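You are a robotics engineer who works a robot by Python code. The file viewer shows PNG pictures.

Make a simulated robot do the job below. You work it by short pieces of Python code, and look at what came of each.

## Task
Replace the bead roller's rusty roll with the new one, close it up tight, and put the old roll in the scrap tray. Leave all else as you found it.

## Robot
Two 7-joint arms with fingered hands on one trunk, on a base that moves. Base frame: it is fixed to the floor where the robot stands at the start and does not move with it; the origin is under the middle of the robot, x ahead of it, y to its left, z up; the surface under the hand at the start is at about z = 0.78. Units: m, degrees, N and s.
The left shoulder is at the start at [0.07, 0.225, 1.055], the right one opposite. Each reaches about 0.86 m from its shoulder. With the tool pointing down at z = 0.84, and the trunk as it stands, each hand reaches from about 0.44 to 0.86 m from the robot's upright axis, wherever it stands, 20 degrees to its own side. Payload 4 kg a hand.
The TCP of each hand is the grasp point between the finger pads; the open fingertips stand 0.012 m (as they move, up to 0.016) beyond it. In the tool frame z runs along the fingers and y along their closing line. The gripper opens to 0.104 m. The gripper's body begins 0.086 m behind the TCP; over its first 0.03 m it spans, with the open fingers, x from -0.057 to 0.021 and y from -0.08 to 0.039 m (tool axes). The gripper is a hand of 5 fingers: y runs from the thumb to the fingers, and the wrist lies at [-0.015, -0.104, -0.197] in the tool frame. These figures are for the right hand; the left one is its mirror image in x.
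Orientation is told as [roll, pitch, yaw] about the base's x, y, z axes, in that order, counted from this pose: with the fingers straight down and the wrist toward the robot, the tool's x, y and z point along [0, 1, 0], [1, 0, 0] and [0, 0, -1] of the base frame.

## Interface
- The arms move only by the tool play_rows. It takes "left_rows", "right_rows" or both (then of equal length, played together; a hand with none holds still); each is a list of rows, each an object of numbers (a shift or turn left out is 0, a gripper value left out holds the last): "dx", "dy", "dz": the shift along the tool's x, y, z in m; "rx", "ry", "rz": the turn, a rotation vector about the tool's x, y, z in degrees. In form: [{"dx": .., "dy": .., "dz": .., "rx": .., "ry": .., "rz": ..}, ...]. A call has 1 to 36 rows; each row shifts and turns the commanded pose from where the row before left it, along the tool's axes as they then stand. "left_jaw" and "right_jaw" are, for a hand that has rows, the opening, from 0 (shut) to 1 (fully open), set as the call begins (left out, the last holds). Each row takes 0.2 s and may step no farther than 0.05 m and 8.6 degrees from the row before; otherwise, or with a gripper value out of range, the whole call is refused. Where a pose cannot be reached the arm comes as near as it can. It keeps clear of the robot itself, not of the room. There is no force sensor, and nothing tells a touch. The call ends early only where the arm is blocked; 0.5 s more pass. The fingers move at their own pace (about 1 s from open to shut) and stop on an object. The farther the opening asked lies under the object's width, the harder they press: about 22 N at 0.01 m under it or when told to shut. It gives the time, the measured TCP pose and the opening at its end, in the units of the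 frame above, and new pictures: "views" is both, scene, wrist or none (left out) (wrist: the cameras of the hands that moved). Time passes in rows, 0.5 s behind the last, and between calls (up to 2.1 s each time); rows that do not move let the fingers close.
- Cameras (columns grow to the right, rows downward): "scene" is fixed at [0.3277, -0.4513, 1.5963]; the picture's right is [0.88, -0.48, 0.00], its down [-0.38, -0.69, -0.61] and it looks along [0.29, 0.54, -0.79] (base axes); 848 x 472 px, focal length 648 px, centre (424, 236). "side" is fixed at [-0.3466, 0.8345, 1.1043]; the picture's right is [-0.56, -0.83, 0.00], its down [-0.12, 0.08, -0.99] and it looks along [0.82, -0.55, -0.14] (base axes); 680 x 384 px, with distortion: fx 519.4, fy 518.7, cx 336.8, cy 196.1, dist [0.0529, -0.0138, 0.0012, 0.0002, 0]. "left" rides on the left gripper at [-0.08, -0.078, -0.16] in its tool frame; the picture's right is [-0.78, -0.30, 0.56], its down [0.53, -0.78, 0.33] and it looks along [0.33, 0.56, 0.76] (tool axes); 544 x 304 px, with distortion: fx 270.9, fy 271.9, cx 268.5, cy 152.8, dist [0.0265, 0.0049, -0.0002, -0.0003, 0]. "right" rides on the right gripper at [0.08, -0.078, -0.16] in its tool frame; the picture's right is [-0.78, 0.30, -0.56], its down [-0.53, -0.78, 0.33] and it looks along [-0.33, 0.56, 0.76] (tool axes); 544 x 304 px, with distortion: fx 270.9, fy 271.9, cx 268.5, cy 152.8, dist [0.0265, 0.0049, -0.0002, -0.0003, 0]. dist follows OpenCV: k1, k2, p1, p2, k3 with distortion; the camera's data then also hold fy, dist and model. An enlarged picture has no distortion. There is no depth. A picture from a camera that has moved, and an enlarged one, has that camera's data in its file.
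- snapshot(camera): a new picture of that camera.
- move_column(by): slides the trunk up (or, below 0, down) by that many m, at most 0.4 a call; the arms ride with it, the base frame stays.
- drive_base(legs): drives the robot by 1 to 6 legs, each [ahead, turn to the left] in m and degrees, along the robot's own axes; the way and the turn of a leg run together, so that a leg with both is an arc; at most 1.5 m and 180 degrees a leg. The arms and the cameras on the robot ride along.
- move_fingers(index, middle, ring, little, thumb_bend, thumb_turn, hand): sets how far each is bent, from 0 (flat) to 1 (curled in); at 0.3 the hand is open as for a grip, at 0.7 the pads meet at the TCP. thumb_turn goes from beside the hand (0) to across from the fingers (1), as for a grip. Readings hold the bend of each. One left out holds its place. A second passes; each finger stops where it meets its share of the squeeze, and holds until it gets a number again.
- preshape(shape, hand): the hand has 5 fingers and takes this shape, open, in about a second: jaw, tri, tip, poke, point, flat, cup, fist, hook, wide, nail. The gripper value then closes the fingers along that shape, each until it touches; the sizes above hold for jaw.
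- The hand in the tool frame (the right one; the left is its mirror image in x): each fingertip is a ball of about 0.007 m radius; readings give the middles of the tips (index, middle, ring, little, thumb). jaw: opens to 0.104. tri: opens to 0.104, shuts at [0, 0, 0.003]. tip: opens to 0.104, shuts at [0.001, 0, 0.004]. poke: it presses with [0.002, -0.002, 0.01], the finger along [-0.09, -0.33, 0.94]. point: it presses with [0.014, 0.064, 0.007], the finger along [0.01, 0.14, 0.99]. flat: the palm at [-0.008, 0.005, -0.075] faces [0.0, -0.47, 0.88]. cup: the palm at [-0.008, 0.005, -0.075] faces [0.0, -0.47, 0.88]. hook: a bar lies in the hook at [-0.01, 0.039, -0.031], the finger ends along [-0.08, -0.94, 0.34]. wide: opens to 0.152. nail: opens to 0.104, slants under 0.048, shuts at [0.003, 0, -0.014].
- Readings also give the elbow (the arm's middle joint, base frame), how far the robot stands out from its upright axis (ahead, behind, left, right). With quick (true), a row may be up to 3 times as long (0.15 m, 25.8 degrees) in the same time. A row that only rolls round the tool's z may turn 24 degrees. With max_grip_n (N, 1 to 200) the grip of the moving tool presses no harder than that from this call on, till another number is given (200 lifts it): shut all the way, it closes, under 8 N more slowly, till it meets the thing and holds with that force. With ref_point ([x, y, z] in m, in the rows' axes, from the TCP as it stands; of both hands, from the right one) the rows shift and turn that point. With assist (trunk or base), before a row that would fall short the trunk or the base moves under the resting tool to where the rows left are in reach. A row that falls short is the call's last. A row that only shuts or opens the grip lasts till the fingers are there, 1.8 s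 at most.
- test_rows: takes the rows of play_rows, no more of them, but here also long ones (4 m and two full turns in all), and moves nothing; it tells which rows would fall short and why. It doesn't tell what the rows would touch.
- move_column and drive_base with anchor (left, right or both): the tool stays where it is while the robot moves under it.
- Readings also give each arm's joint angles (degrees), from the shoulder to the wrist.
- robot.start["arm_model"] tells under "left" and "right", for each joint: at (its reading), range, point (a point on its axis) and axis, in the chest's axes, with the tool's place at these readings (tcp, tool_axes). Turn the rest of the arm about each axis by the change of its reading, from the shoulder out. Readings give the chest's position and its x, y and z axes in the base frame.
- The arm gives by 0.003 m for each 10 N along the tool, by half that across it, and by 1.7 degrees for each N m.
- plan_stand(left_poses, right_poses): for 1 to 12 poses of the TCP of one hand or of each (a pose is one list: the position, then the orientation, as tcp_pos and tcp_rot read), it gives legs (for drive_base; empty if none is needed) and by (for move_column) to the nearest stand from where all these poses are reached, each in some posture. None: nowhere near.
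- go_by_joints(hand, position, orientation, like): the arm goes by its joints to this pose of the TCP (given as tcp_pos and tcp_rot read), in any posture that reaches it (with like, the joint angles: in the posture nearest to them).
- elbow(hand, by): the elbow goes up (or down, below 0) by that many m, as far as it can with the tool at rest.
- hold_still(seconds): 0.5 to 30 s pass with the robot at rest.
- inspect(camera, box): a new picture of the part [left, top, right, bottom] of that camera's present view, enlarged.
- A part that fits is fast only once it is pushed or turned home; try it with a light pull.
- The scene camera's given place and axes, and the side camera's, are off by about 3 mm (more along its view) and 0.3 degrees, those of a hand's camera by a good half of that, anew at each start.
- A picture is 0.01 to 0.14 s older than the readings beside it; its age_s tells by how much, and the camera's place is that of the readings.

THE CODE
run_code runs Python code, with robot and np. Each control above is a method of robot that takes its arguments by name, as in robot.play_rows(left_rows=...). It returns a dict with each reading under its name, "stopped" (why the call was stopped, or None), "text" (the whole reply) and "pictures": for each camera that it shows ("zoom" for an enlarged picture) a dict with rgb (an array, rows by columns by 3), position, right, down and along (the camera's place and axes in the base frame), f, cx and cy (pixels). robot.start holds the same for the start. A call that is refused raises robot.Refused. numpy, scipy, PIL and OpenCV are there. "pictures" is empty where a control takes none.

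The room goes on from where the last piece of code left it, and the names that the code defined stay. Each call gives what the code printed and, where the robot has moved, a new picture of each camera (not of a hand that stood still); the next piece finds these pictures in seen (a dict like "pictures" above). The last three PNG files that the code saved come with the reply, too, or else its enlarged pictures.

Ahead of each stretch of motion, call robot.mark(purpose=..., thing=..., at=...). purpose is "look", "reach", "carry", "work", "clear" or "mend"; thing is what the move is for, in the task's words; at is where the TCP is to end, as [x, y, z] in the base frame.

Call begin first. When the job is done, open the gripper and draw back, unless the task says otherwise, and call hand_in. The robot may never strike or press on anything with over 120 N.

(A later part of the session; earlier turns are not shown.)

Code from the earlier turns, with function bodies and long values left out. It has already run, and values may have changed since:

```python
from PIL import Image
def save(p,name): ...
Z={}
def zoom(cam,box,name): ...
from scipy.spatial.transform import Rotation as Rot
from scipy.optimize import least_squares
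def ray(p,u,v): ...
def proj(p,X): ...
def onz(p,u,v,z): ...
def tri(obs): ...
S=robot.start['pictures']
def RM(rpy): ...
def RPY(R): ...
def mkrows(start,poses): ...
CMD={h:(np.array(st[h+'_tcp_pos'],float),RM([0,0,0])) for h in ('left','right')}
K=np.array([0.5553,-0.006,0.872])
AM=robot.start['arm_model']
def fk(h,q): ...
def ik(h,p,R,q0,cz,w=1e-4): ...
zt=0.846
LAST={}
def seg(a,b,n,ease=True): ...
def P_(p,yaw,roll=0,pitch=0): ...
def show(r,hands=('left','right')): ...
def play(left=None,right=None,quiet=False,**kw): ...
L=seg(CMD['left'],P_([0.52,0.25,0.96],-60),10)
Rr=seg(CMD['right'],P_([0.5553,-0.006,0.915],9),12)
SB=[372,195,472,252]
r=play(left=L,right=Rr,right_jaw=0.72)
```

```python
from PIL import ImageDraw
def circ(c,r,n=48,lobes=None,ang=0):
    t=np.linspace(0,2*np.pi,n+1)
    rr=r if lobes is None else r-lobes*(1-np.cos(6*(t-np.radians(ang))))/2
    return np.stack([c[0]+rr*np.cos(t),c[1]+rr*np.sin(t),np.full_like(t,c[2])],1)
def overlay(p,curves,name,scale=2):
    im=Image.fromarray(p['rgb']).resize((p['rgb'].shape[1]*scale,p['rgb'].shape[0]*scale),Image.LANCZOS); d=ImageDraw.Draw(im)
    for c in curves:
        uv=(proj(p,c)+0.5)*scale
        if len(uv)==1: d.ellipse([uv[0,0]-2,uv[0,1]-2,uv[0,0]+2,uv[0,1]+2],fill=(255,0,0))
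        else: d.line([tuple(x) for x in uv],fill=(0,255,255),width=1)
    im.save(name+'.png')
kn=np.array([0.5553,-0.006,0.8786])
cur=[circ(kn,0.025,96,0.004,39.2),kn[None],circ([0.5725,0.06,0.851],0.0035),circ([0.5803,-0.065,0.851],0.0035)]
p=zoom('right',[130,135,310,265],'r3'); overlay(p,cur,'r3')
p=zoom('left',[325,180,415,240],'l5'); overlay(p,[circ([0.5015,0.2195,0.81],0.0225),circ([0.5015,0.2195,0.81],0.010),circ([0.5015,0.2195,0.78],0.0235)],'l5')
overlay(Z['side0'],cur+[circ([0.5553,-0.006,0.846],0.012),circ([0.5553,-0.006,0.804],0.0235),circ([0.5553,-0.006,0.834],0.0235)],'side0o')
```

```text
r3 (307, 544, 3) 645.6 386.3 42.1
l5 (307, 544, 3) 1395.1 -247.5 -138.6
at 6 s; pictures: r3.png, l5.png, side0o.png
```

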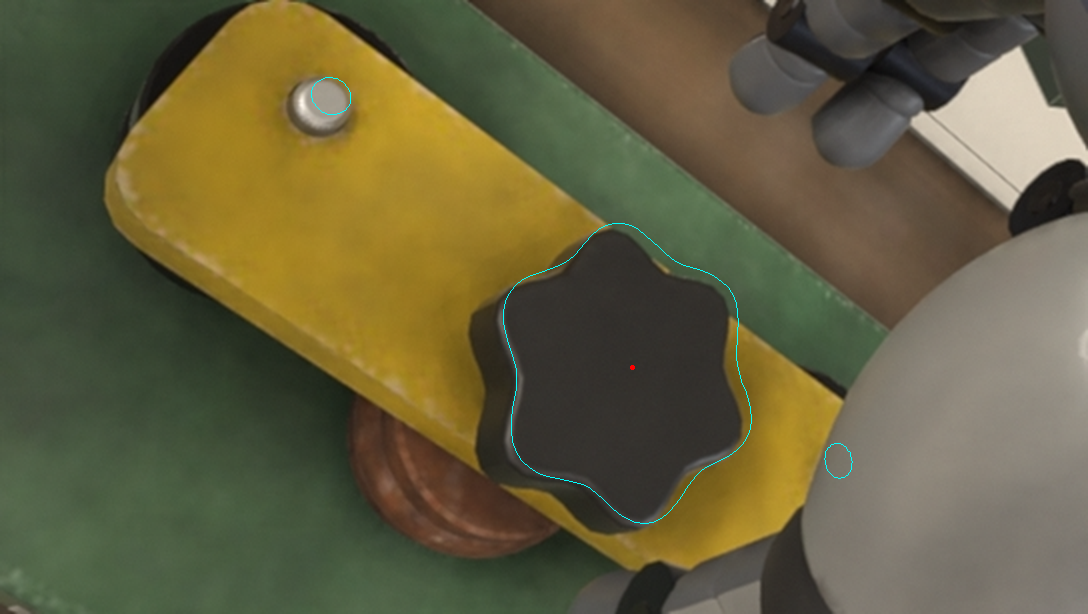

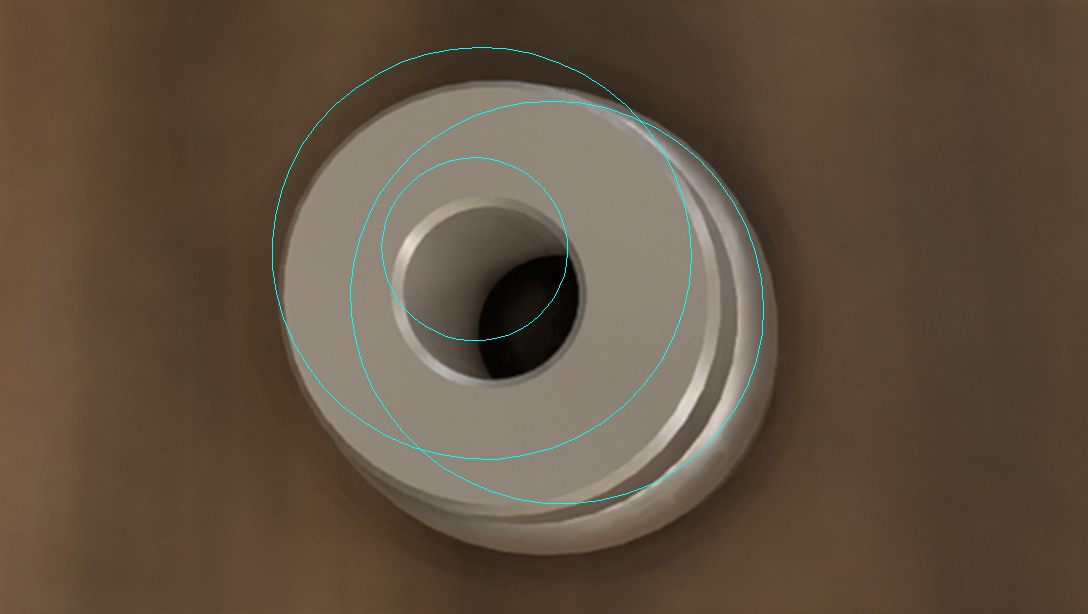

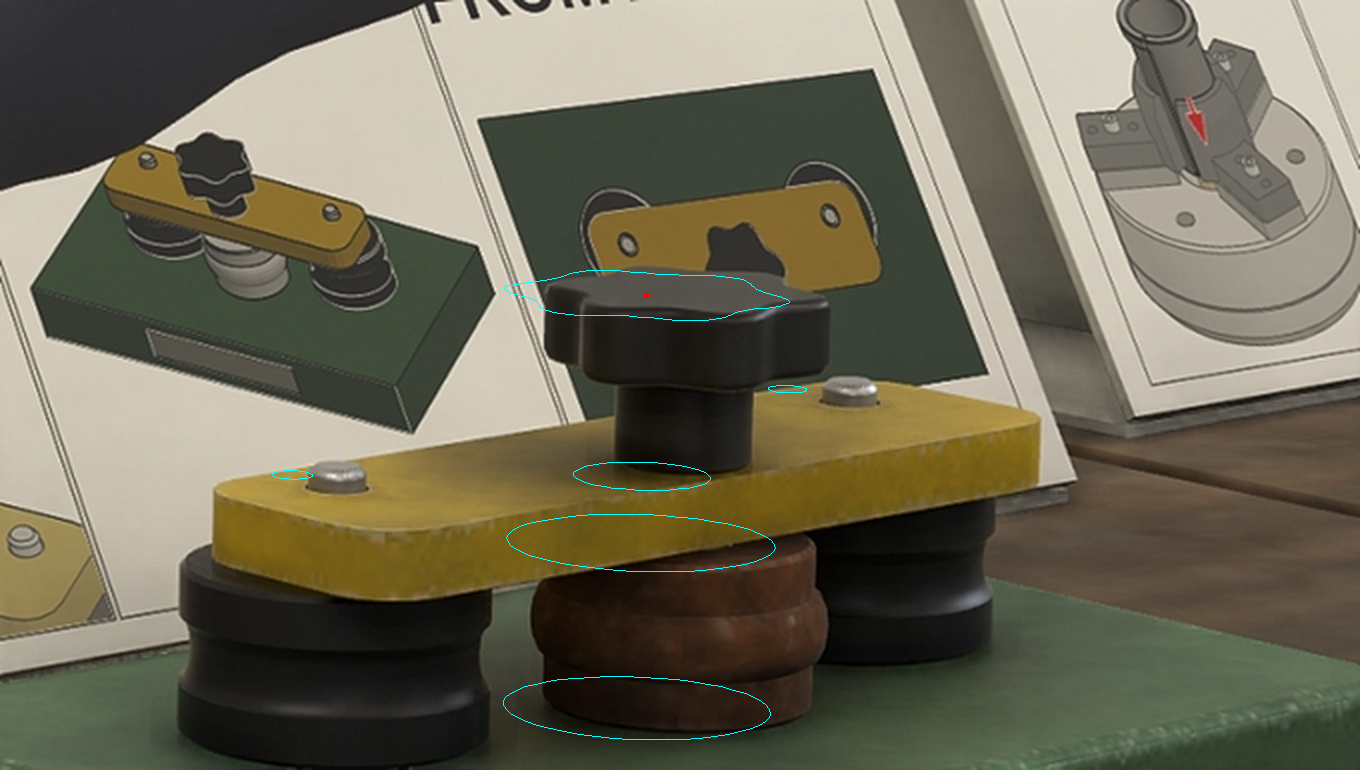

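```python
K=np.array([0.5547,-0.0055,0.8725])
r=play(right=seg(CMD['right'],P_(K,9),4),quiet=True)
r=play(right=[CMD['right']],right_jaw=0.0)
zoom('right',[190,110,350,240],'r4')
zoom('side',SB,'side1')
```

```text
t 9.3 stopped None
right [0.554, -0.0046, 0.8725] [-0.2, 0.1, 8.9] open 0.0369 err mm [-0.7  0.9  0. ] q [50.6, 15.4, -57.4, 101.7, 22.7, -91.6, 51.6] elb [0.328, -0.2968, 0.9582]
   tips [[0.0098, 0.0231, 0.004], [-0.009, 0.0228, 0.0036], [-0.0251, -0.0066, -0.0588], [-0.0365, -0.0078, -0.0633], [0.0001, -0.0298, 0.0033]] [0.57, 0.58, 0.97, 0.98, 0.55, 1.0]
r4 (307, 544, 3) 644.0 268.3 101.2
side1 (385, 680, 3) 3506.3 -233.3 7.7
at 9 s; pictures: scene, right, side, r4.png, side1.png
```

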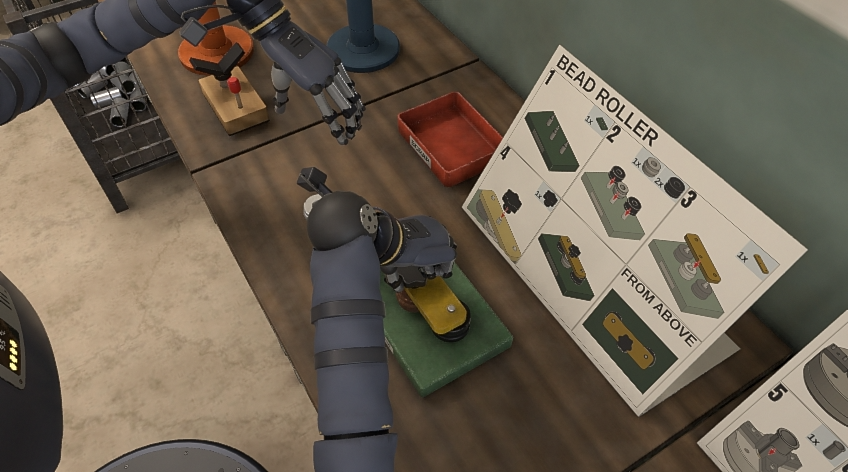

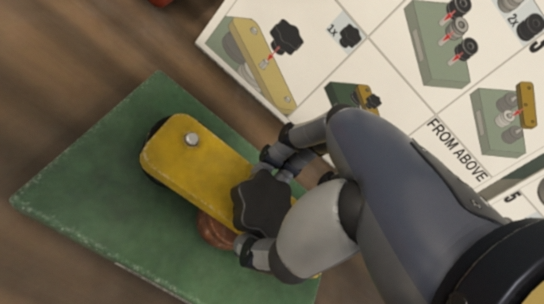

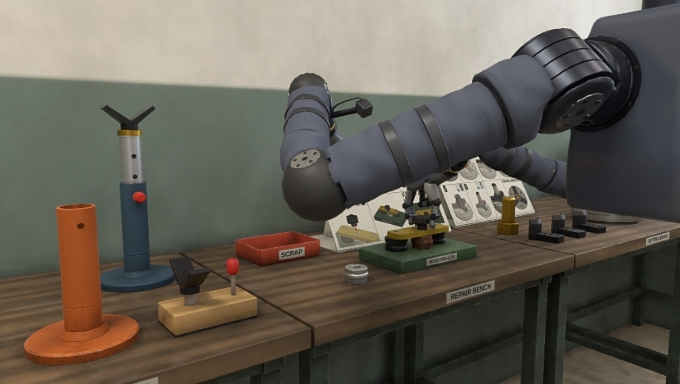

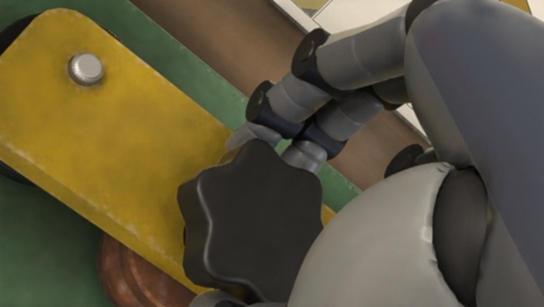

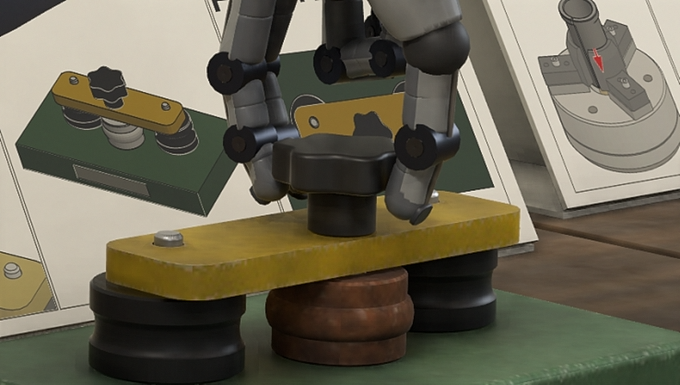

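```python
def tipsW(r,h):
    p=np.array(r[h+'_tcp_pos']);R=RM(r[h+'_tcp_rot']); return p+np.array(r[h+'_fingertips'])@R.T
def sph(p,c,rad=0.007):
    d=c-np.array(p['position']);d/=np.linalg.norm(d);a=np.cross(d,[0,0,1.]);a/=np.linalg.norm(a);b=np.cross(d,a)
    t=np.linspace(0,2*np.pi,33);return c+rad*(np.outer(np.cos(t),a)+np.outer(np.sin(t),b))
T=tipsW(LAST['r'],'right');print(T)
p=zoom('side',[395,195,455,229],'side2')
overlay(p,[sph(p,T[i]) for i in (0,1,4)]+cur,'o1')
p=zoom('right',[200,130,330,290],'r5')
overlay(p,[sph(p,T[i]) for i in (0,1,4)]+cur,'o2')
p=zoom('left',[265,0,365,56],'l6')
overlay(p,[sph(p,T[i]) for i in (0,1,4)]+cur,'o3')
```

```text
[[ 0.5753  0.0086  0.8684]
 [ 0.5779 -0.01    0.8689]
 [ 0.5514 -0.0302  0.9314]
 [ 0.552  -0.0416  0.9359]
 [ 0.5245 -0.0091  0.8693]]
side2 (385, 680, 3) 5866.4 -654.3 12.9
r5 (307, 544, 3) 525.1 278.7 43.9
l6 (307, 544, 3) 1483.9 19.0 828.9
at 9 s; pictures: o2.png, l6.png, o3.png
```

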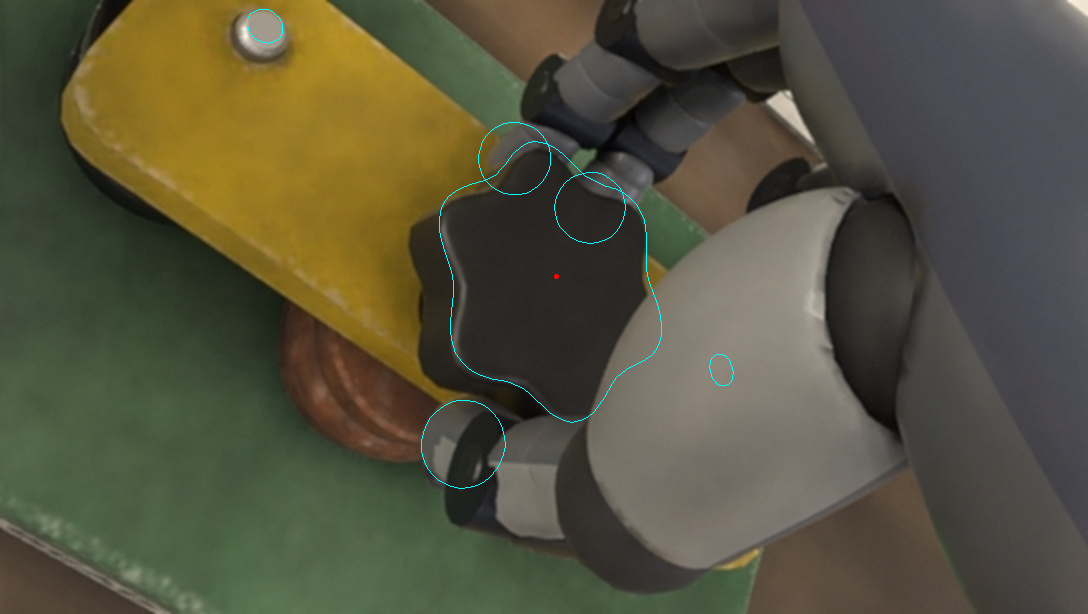

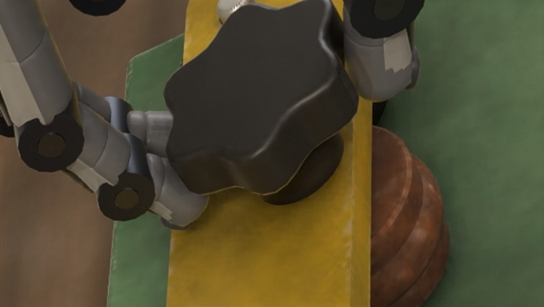

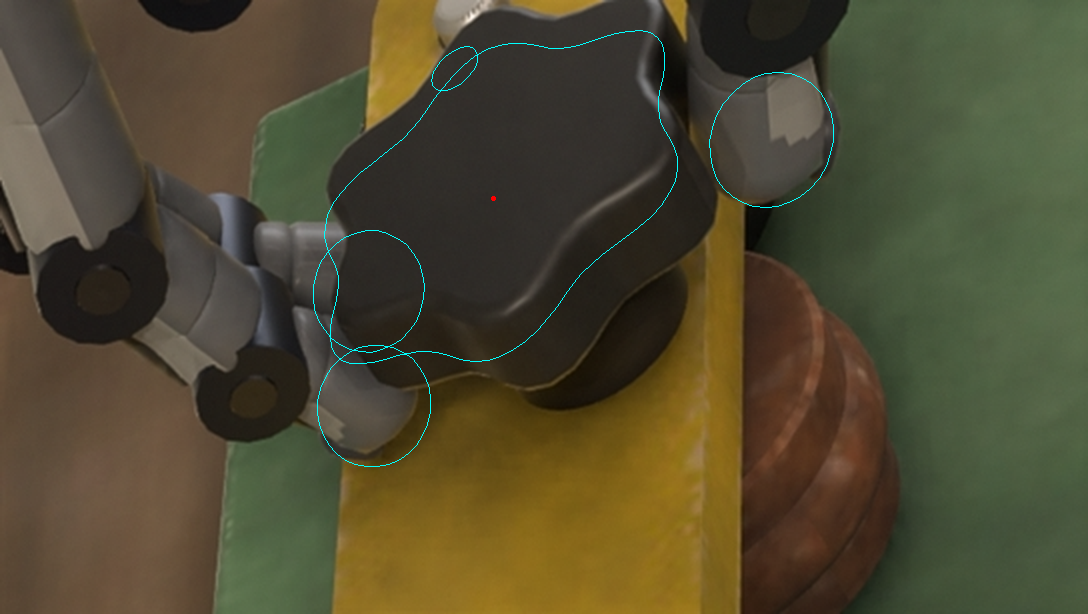

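View /workdir/runs/start0/o1.png

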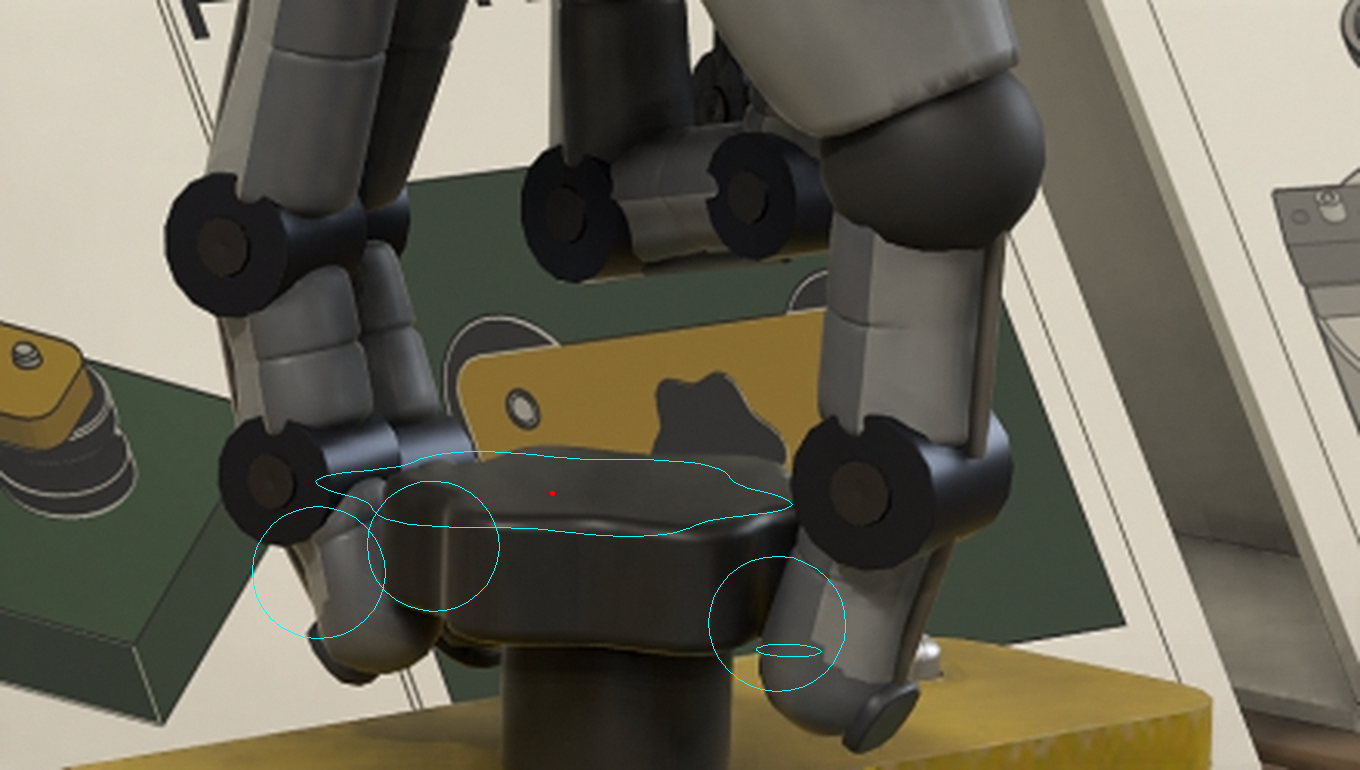

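```python
CAMOF={}
for k in Z:
    CAMOF[k]={'s':'scene','m':'scene','c':'side','l':'left','r':'right'}[k[0]]
    if k.startswith('side'): CAMOF[k]='side'
COR={c:np.zeros(6) for c in ('scene','side','left','right')}
def corr(p,cam,x=None):
    x=COR[cam] if x is None else x
    A=np.stack([p['right'],p['down'],p['along']],1)
    U,_,Vt=np.linalg.svd(A);A=U@Vt
    q=dict(p);q['position']=np.array(p['position'])+A@x[:3]
    B=A@Rot.from_rotvec(x[3:]).as_matrix();q['right'],q['down'],q['along']=B.T
    return q
OBS=[('knob','s4',416.8,271.5),('knob','l2',394.2,126.5),('knob','r3',310.5,184.2),('knob','r5',275.5,139.8),('knob','l6',248.5,79.5),('knob','side0',343.5,147),
('pinL','s4',345,96),('pinL','l2',142,248),('pinL','r3',162,50),('pinL','r5',131.5,13.5),('pinL','l4',235,173),('pinL','side0',168.5,233),
('pinR','s1',543,313),('pinR','r1',317,139),('pinR','side0',424.5,190),
('roll','s2',412,217),('roll','l5',244.5,145.5),('roll','c4',254,161),
('FL','s1',110,126),('FL','c1',303,232),('BL','c1',109,171),('BL','l1',199,215),('BR','s1',775,422),('BR','r1',463,184)]
FIX=[(T[0],'l6',184,200),(T[4],'l6',389,67.5),(T[0],'r5',257,80),(T[4],'r5',232,223),(T[0],'side2',187,304),(T[4],'side2',413,335)]
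PT={'knob':kn,'pinL':np.array([0.5725,0.06,0.851]),'pinR':np.array([0.5803,-0.065,0.851]),'roll':np.array([0.5015,0.2195,0.81]),'FL':np.array([0.485,0.113,0.805]),'BL':np.array([0.628,0.121,0.805]),'BR':np.array([0.648,-0.122,0.805])}
def bundle(verbose=True):
    cams=list(COR);names=list(PT)
    def un(x): return {c:x[6*i:6*i+6] for i,c in enumerate(cams)},{n:x[24+3*i:27+3*i] for i,n in enumerate(names)}
    def err(C,X,k,u,v):
        p=corr(Z[k],CAMOF[k],C[CAMOF[k]]);d=(X-p['position'])@p['along'];return (proj(p,X)[0]-[u,v])*d/p['f']
    def f(x):
        C,Pn=un(x);out=[]
        for n,k,u,v in OBS: out+=list(err(C,Pn[n],k,u,v)/(0.0015 if n in('FL','BL','BR') else 0.0005))
        for X,k,u,v in FIX: out+=list(err(C,X,k,u,v)/0.001)
        for c in cams:
            s=1 if c in('scene','side') else 0.55
            out+=list(C[c][:3]/(s*np.array([0.002,0.002,0.004])))+list(C[c][3:]/(s*np.radians(0.25)))
        out+=[(Pn['pinL'][2]-Pn['pinR'][2])/0.0002,(Pn['FL'][2]-Pn['BL'][2])/0.0005,(Pn['FL'][2]-Pn['BR'][2])/0.0005]
        return np.array(out)
    s=least_squares(f,np.r_[np.concatenate([COR[c] for c in cams]),np.concatenate([PT[n] for n in names])],x_scale=0.001)
    C,Pn=un(s.x);COR.update(C);PT.update(Pn)
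    if verbose:
        for c in cams: print(c,(C[c][:3]*1000).round(1),np.degrees(C[c][3:]).round(2))
        for n in names: print(n,Pn[n])
        print([(n,k,tuple((err(C,Pn[n],k,u,v)*1000).round(1).tolist())) for n,k,u,v in OBS]); print([(k,tuple((err(C,X,k,u,v)*1000).round(1).tolist())) for X,k,u,v in FIX])
bundle()
```

```text
scene [-0.9 -1.   1.9] [ 0.16 -0.19  0.01]
side [-0.8 -0.9 -0.1] [ 0.15 -0.24 -0.01]
left [-0.2  1.2 -1. ] [-0.05 -0.04  0.05]
right [ 0.3 -0.5 -2. ] [0.02 0.06 0.04]
knob [ 0.5517 -0.0038  0.8837]
pinL [0.5685 0.061  0.8575]
pinR [ 0.5746 -0.0663  0.8575]
roll [0.4997 0.226  0.81  ]
FL [0.4836 0.1162 0.8093]
BL [0.6289 0.1247 0.8094]
BR [ 0.6414 -0.1218  0.8093]
[('knob', 's4', (-0.1, -0.1)), ('knob', 'l2', (-0.4, 0.0)), ('knob', 'r3', (0.6, 0.6)), ('knob', 'r5', (0.1, -0.1)), ('knob', 'l6', (0.4, 0.2)), ('knob', 'side0', (-0.3, -0.1)), ('pinL', 's4', (0.4, 0.0)), ('pinL', 'l2', (0.8, 0.6)), ('pinL', 'r3', (-0.1, -0.2)), ('pinL', 'r5', (-0.6, -0.1)), ('pinL', 'l4', (-0.8, -0.2)), ('pinL', 'side0', (-0.0, -0.1)), ('pinR', 's1', (-0.2, -0.1)), ('pinR', 'r1', (0.3, -0.1)), ('pinR', 'side0', (0.0, 0.2)), ('roll', 's2', (-0.1, 0.1)), ('roll', 'l5', (-0.1, -0.0)), ('roll', 'c4', (-0.1, -0.0)), ('FL', 's1', (0.0, -0.5)), ('FL', 'c1', (0.4, -0.3)), ('BL', 'c1', (-0.2, 0.7)), ('BL', 'l1', (0.2, -0.2)), ('BR', 's1', (-0.2, 0.1)), ('BR', 'r1', (0.2, -0.2))]
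[('l6', (0.8, -0.6)), ('l6', (-0.8, -0.6)), ('r5', (-0.5, -0.0)), ('r5', (-0.6, -0.7)), ('side2', (0.1, 0.3)), ('side2', (0.9, -0.8))]
at 9 s; pictures: none, as the robot has not moved
```

```python
KA=np.array([0.5517,-0.0038])
def turn(start,deg,n,axis=None,rise=0.0,ease=True):
    p,R=start; ax=np.r_[KA if axis is None else axis,p[2]]; out=[]
    for i in range(1,n+1):
        s=i/n
        if ease: s=0.6*s+0.4*(1-np.cos(np.pi*s))/2
        Q=Rot.from_euler('z',deg*s,degrees=True).as_matrix()
        out.append((ax+Q@(p-ax)+[0,0,rise*s],Q@R))
    return out
robot.mark(purpose='work',thing='star knob of the bead roller: unscrew',at=[0.5517,-0.0038,0.8725])
r=play(right=turn(CMD['right'],40,7))
def cz(cam,box,name):
    p=zoom(cam,box,name); CAMOF[name]=cam; return corr(p,cam)
def model(ang=39.2,dz=0):
    k=PT['knob']+[0,0,dz]
    return [circ(k,0.0245,96,0.004,ang),k[None],circ(PT['pinL'],0.0035),circ(PT['pinR'],0.0035),np.array([PT['FL'],PT['BL'],PT['BR']])]
p=cz('left',[255,0,395,150],'l7'); overlay(p,model(79.2),'l7')
p=cz('side',SB,'side3'); overlay(p,model(79.2),'side3')
```

```text
t 11.4 stopped None
right [0.5544, -0.003, 0.8728] [0.0, 0.2, 48.6] open 0.0333 err mm [-0.7  0.2  0.3] q [54.0, 22.6, -56.7, 96.5, 51.3, -72.0, 9.9] elb [0.3277, -0.3349, 0.9827]
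   tips [[0.009, 0.0222, 0.0042], [-0.0078, 0.0221, 0.0039], [-0.0252, -0.004, -0.0662], [-0.0374, -0.0058, -0.0694], [0.0001, -0.0298, 0.0033]] [0.58, 0.58, 1.0, 1.0, 0.55, 1.0]
l7 (307, 544, 3) 561.9 155.4 312.9
side3 (385, 680, 3) 3506.3 -233.3 7.7
at 11 s; pictures: scene, right, side, l7.png, side3.png
```

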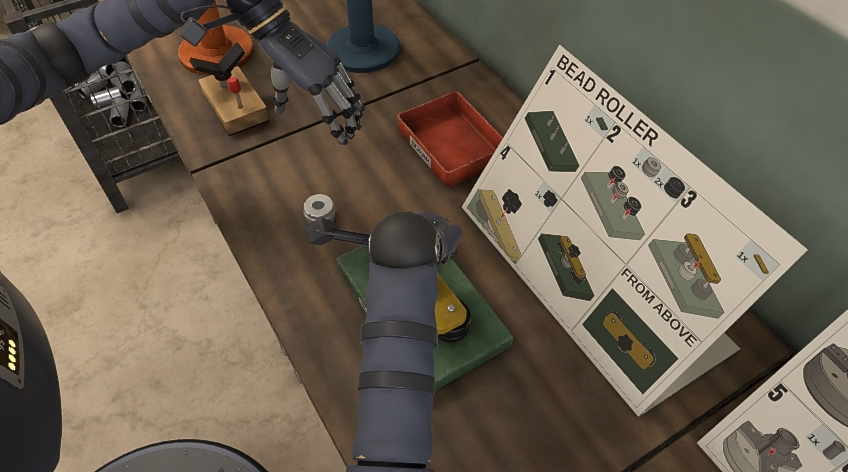

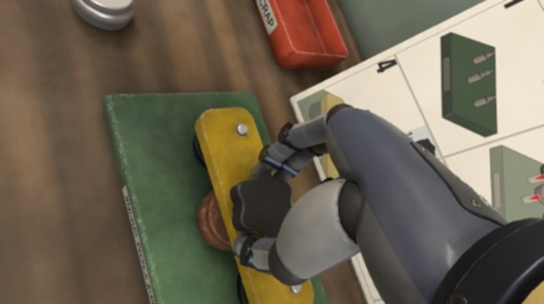

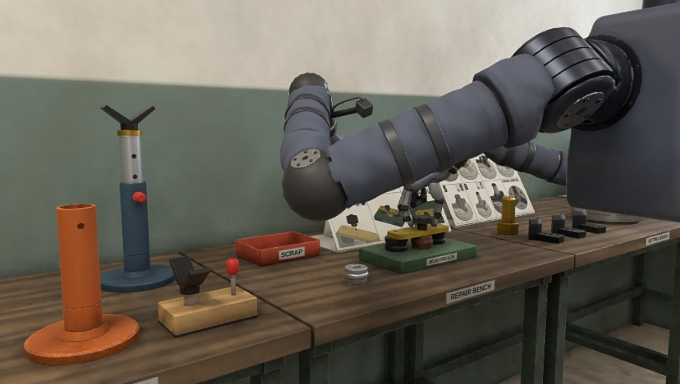

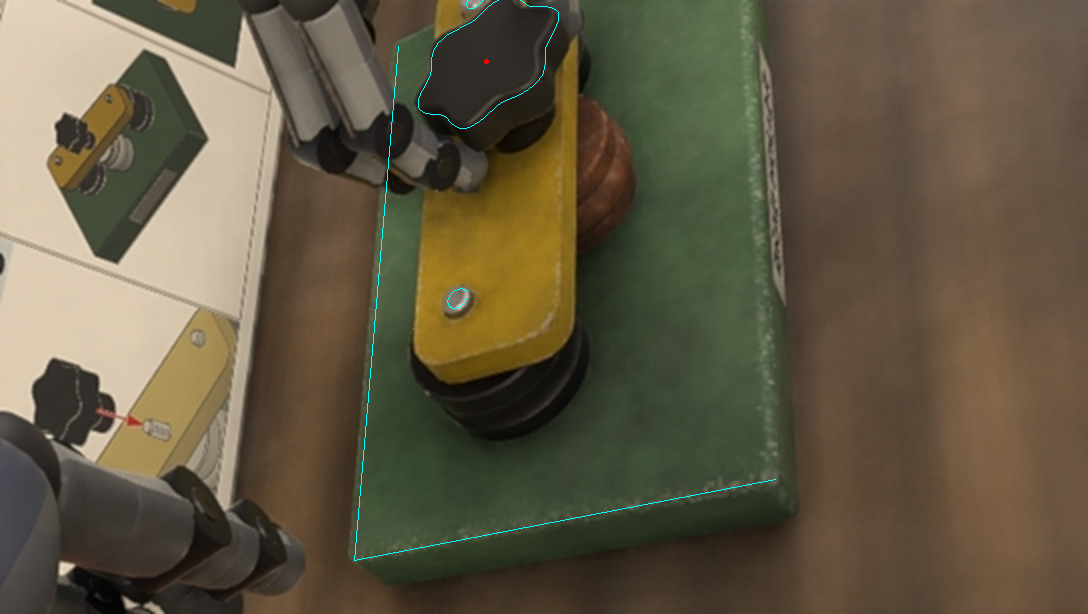

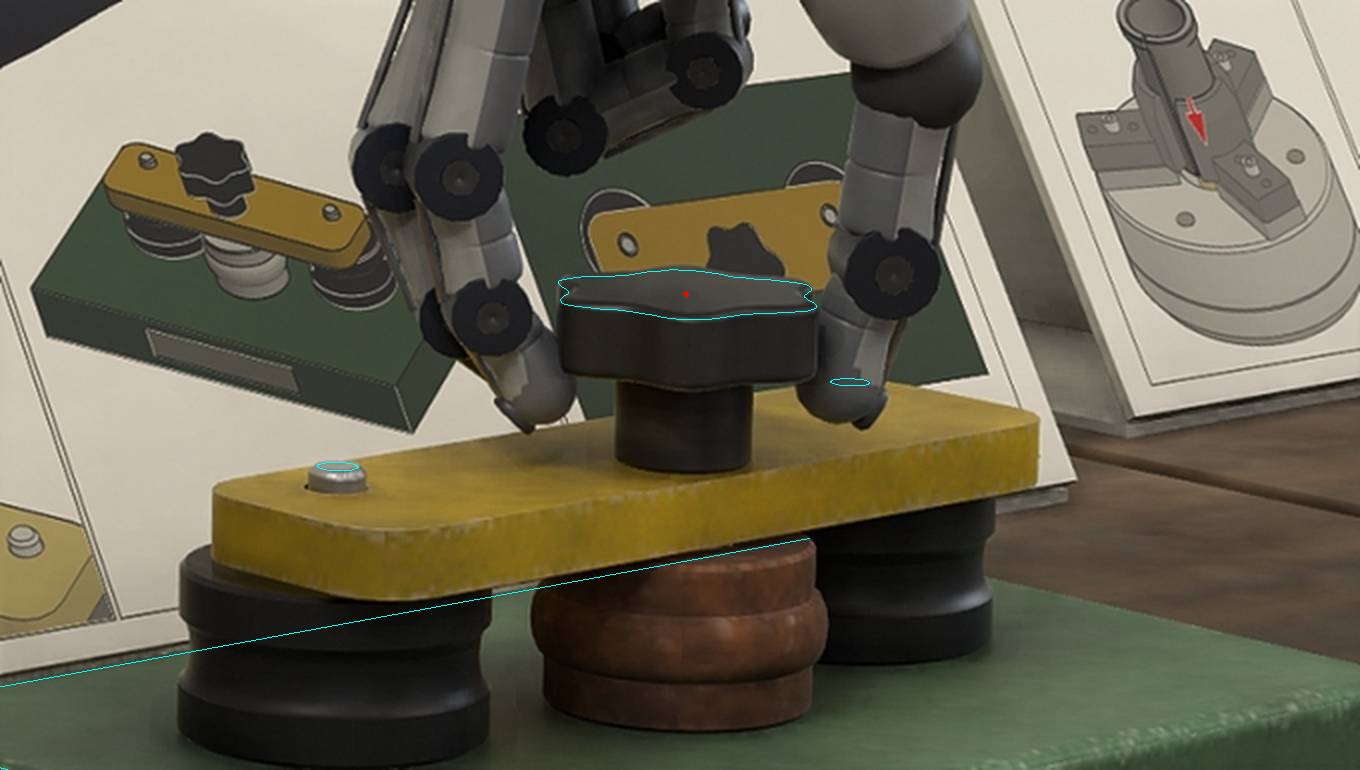

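```python
ps=turn(CMD['right'],120,9,rise=0.0006)
t=robot.test_rows(right_rows=mkrows(CMD['right'],ps))['text'];print(t)
if 'every row' in t:
    r=play(right=ps)
    p=cz('left',[265,0,365,56],'l8'); overlay(p,model(197),'l8')
    p=cz('side',SB,'side4'); overlay(p,model(197),'side4')
```

```text
every row is in reach
right fingertips at the last pose, as now bent (base frame): [[0.526, -0.006, 0.869], [0.529, 0.011, 0.869], [0.558, 0.023, 0.939], [0.562, 0.034, 0.943], [0.579, -0.007, 0.87]]
t 13.6 stopped None
right [0.5492, -0.0024, 0.872] [0.0, -0.4, 168.8] open 0.0329 err mm [-0.3 -1.2 -1.1] q [78.0, -7.5, -76.4, 27.0, 98.7, -112.0, -130.7] elb [0.3892, -0.1619, 1.0974]
   tips [[0.0091, 0.0233, 0.0045], [-0.0079, 0.0235, 0.0045], [-0.0252, -0.004, -0.0662], [-0.0374, -0.0058, -0.0694], [0.0013, -0.0288, 0.0035]] [0.57, 0.58, 1.0, 1.0, 0.55, 1.0]
l8 (307, 544, 3) 1483.9 19.0 828.9
side4 (385, 680, 3) 3506.3 -233.3 7.7
at 14 s; pictures: scene, right, side, l8.png, side4.png
```

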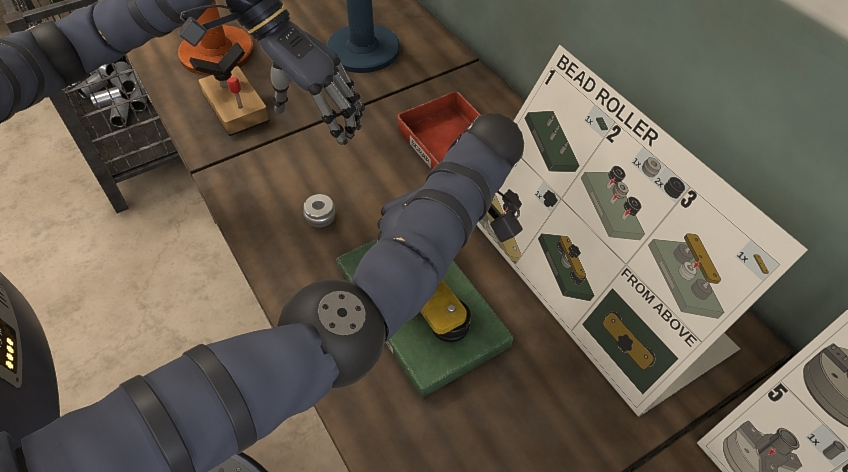

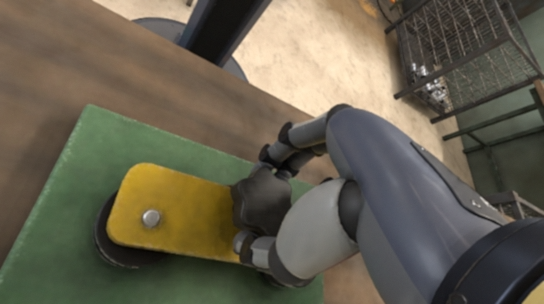

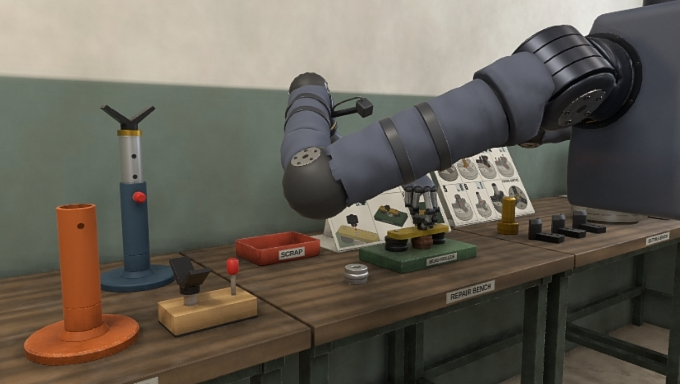

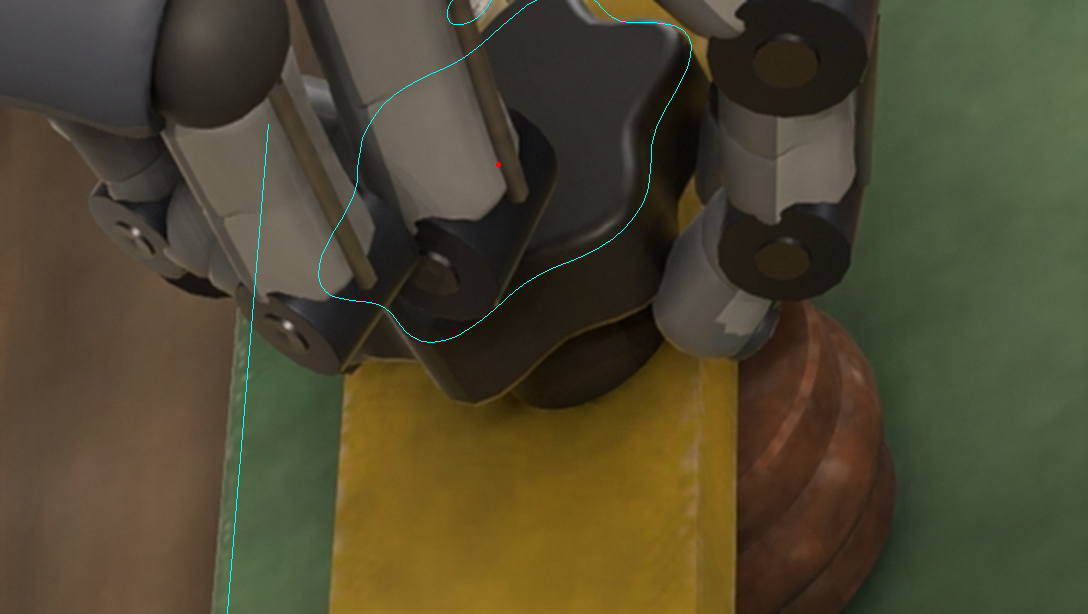

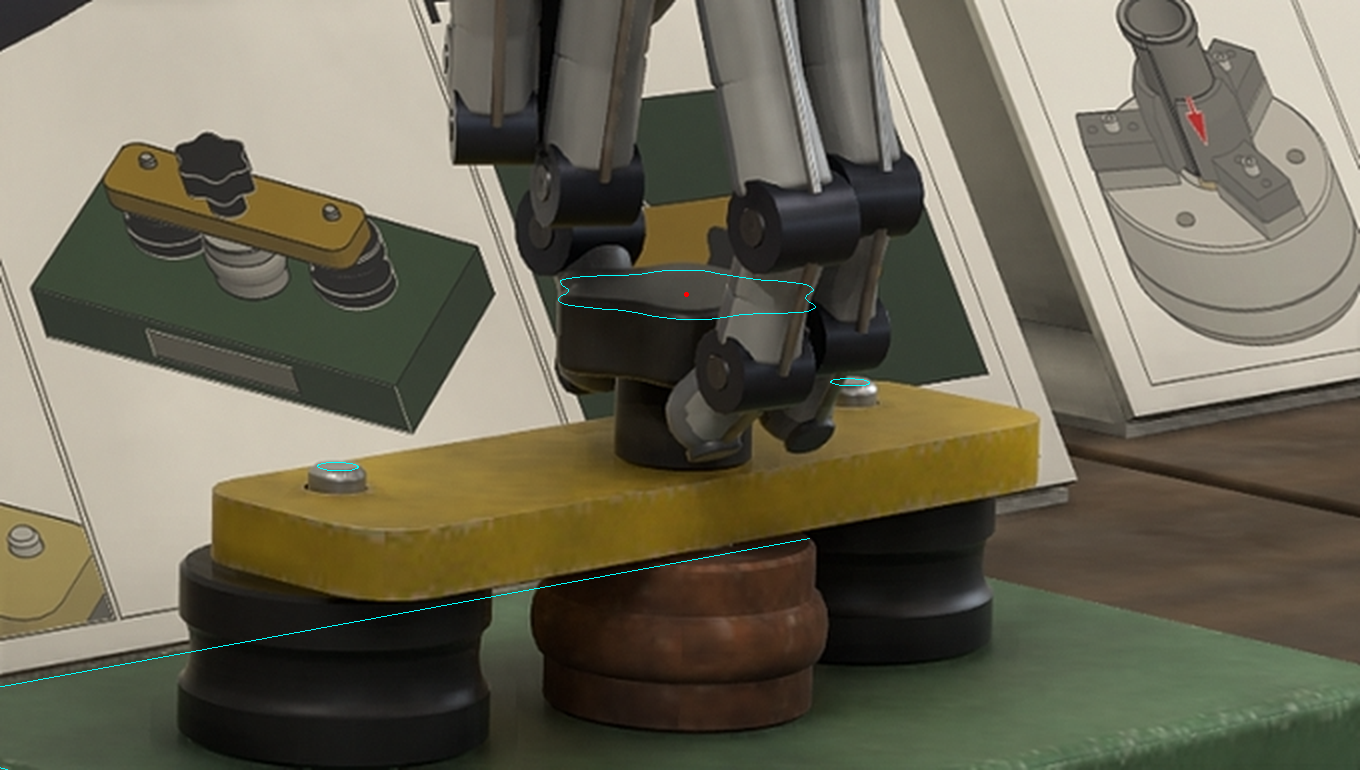

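```python
def yawof(P): return RPY(P[1])[2]
def spin(p0,y0,p1,y1,n):
    out=[]
    for i in range(1,n+1):
        s=i/n; s=0.6*s+0.4*(1-np.cos(np.pi*s))/2
        out.append(P_(np.array(p0)+(np.array(p1)-p0)*s,y0+(y1-y0)*s))
    return out
def back(y0,y1,z,jaw=0.68,**kw):
    return play(right=[CMD['right']]+spin(CMD['right'][0],y0,np.r_[KA,z],y1,11),right_jaw=jaw,**kw)
def stroke(y0,y1,rise,n=11,**kw):
    p=CMD['right'][0]
    return play(right=[CMD['right']]+spin(p,y0,p+[0,0,rise],y1,n),right_jaw=0.0,**kw)
r=back(169,-13,0.880)
p=cz('side',SB,'side5'); overlay(p,model(197),'side5')
p=cz('right',[200,130,330,290],'r6'); overlay(p,model(197,0.0008),'r6')
```

```text
t 18.1 stopped None
right [0.551, -0.0031, 0.8789] [-0.1, 0.0, -13.0] open 0.0709 err mm [-0.7  0.7 -1.1] q [74.8, 16.2, -85.6, 98.6, 38.5, -94.7, 92.3] elb [0.3806, -0.299, 1.071]
   tips [[0.0082, 0.0424, 0.004], [-0.0094, 0.0415, 0.0044], [-0.0248, -0.0066, -0.0547], [-0.036, -0.0086, -0.0619], [0.0004, -0.0431, 0.0028]] [0.43, 0.43, 0.95, 0.96, 0.43, 0.99]
side5 (385, 680, 3) 3506.3 -233.3 7.7
r6 (307, 544, 3) 525.1 278.7 43.9
at 18 s; pictures: scene, right, side, side5.png, r6.png
```

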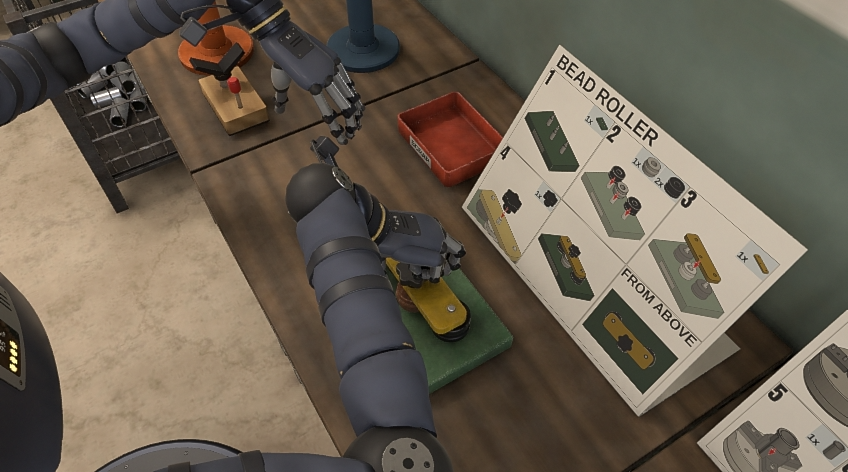

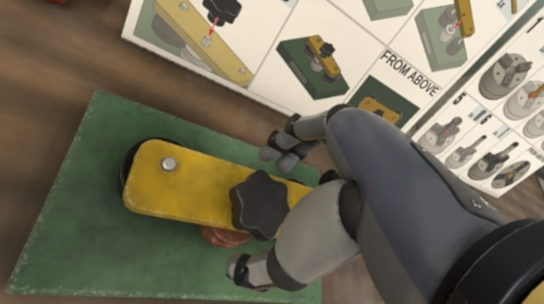

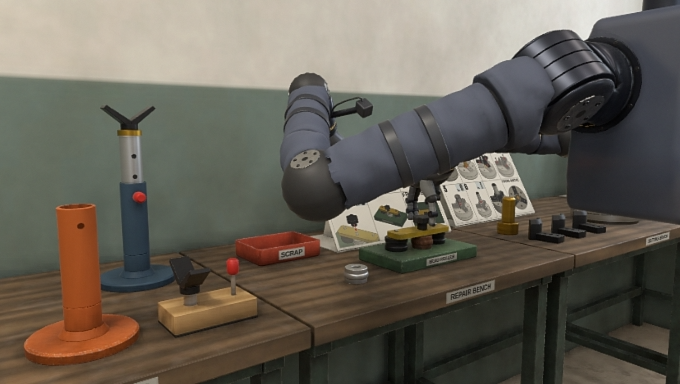

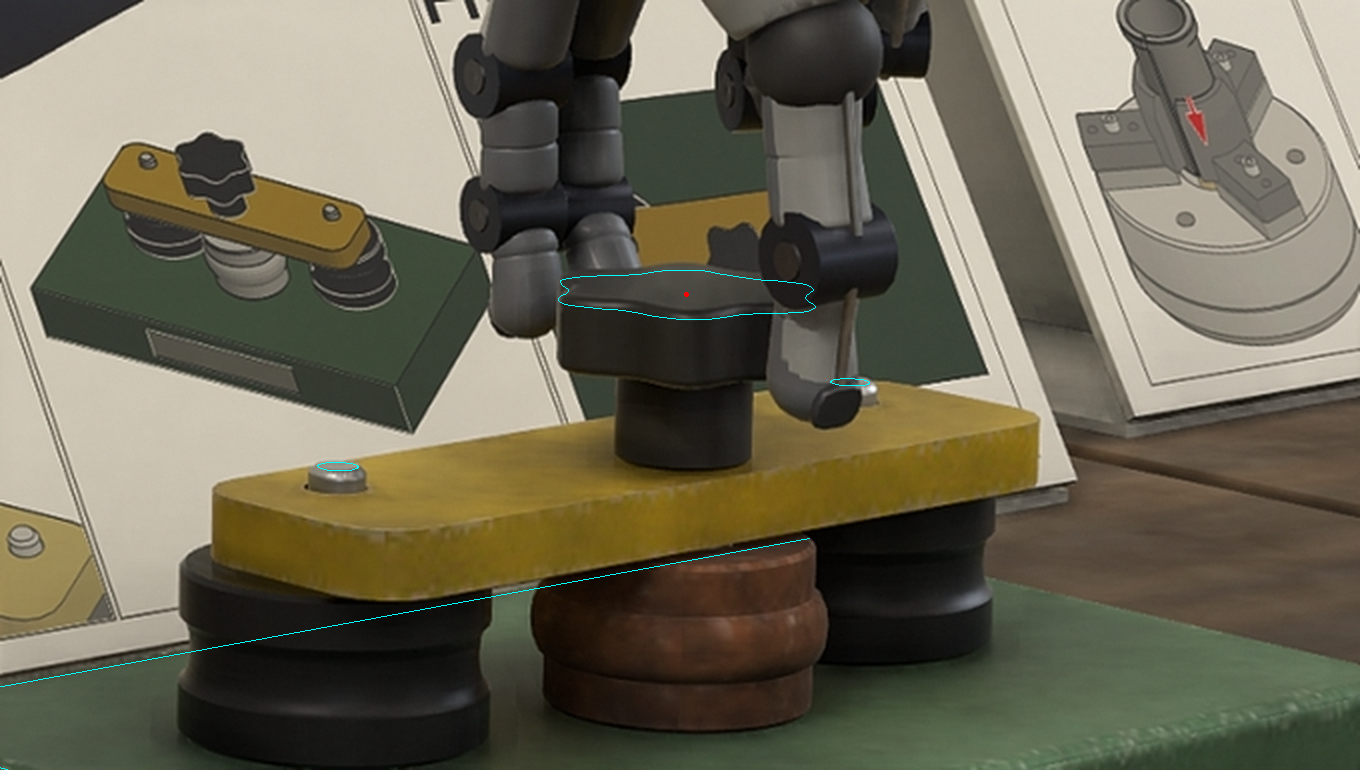

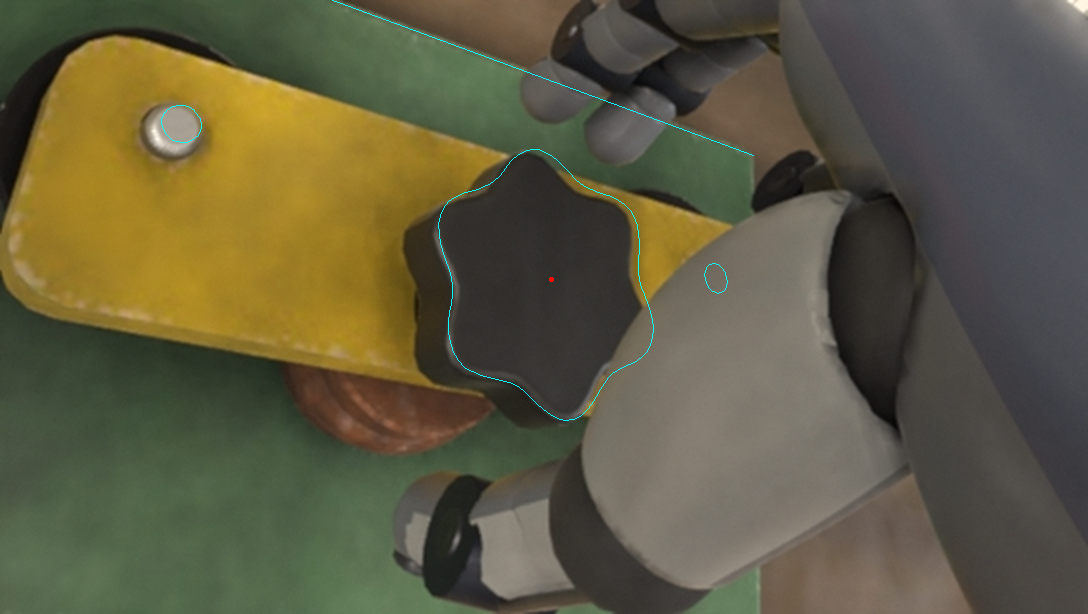

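```python
def hub(p):
    g=p['rgb'][:,318:330].astype(float).mean(1)[:,0]
    seg_=g[195:245]; return 195+np.argmax(np.diff(seg_)), g[205:245:2].round(0)
print(hub(Z['side0']),hub(Z['side5']))
r=stroke(-13,157,0.002)
p=cz('side',SB,'side6'); print(hub(p)); overlay(p,model(7),'side6')
p=cz('right',[200,130,330,290],'r7'); overlay(p,model(7,0.0015),'r7')
```

```text
(np.int64(235), array([17., 22., 22., 23., 25., 26., 25., 24., 22., 20., 17., 16., 15.,
       14., 15., 26., 49., 57., 75., 90.])) (np.int64(233), array([ 25.,  27.,  31.,  35.,  36.,  36.,  35.,  34.,  32.,  30.,  28.,
        27.,  26.,  27.,  26.,  70.,  76.,  91., 115., 129.]))
t 22.0 stopped None
right [0.5505, -0.0041, 0.8818] [-0.2, -0.4, 156.6] open 0.035 err mm [-1.2 -0.3 -0.2] q [80.7, -0.1, -84.3, 37.3, 112.9, -103.7, -116.5] elb [0.3963, -0.2063, 1.1026]
   tips [[0.0092, 0.0269, 0.0044], [-0.0094, 0.0265, 0.0042], [-0.0256, -0.0041, -0.0646], [-0.0362, -0.0049, -0.0706], [0.0017, -0.0272, 0.0022]] [0.54, 0.56, 1.0, 1.0, 0.55, 1.0]
side6 (385, 680, 3) 3506.3 -233.3 7.7
(np.int64(234), array([ 24.,  23.,  24.,  26.,  27.,  29.,  31.,  33.,  32.,  31.,  29.,
        27.,  28.,  27.,  41.,  66.,  79.,  90., 111., 121.]))
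r7 (307, 544, 3) 525.1 278.7 43.9
at 22 s; pictures: scene, right, side, side6.png, r7.png
```

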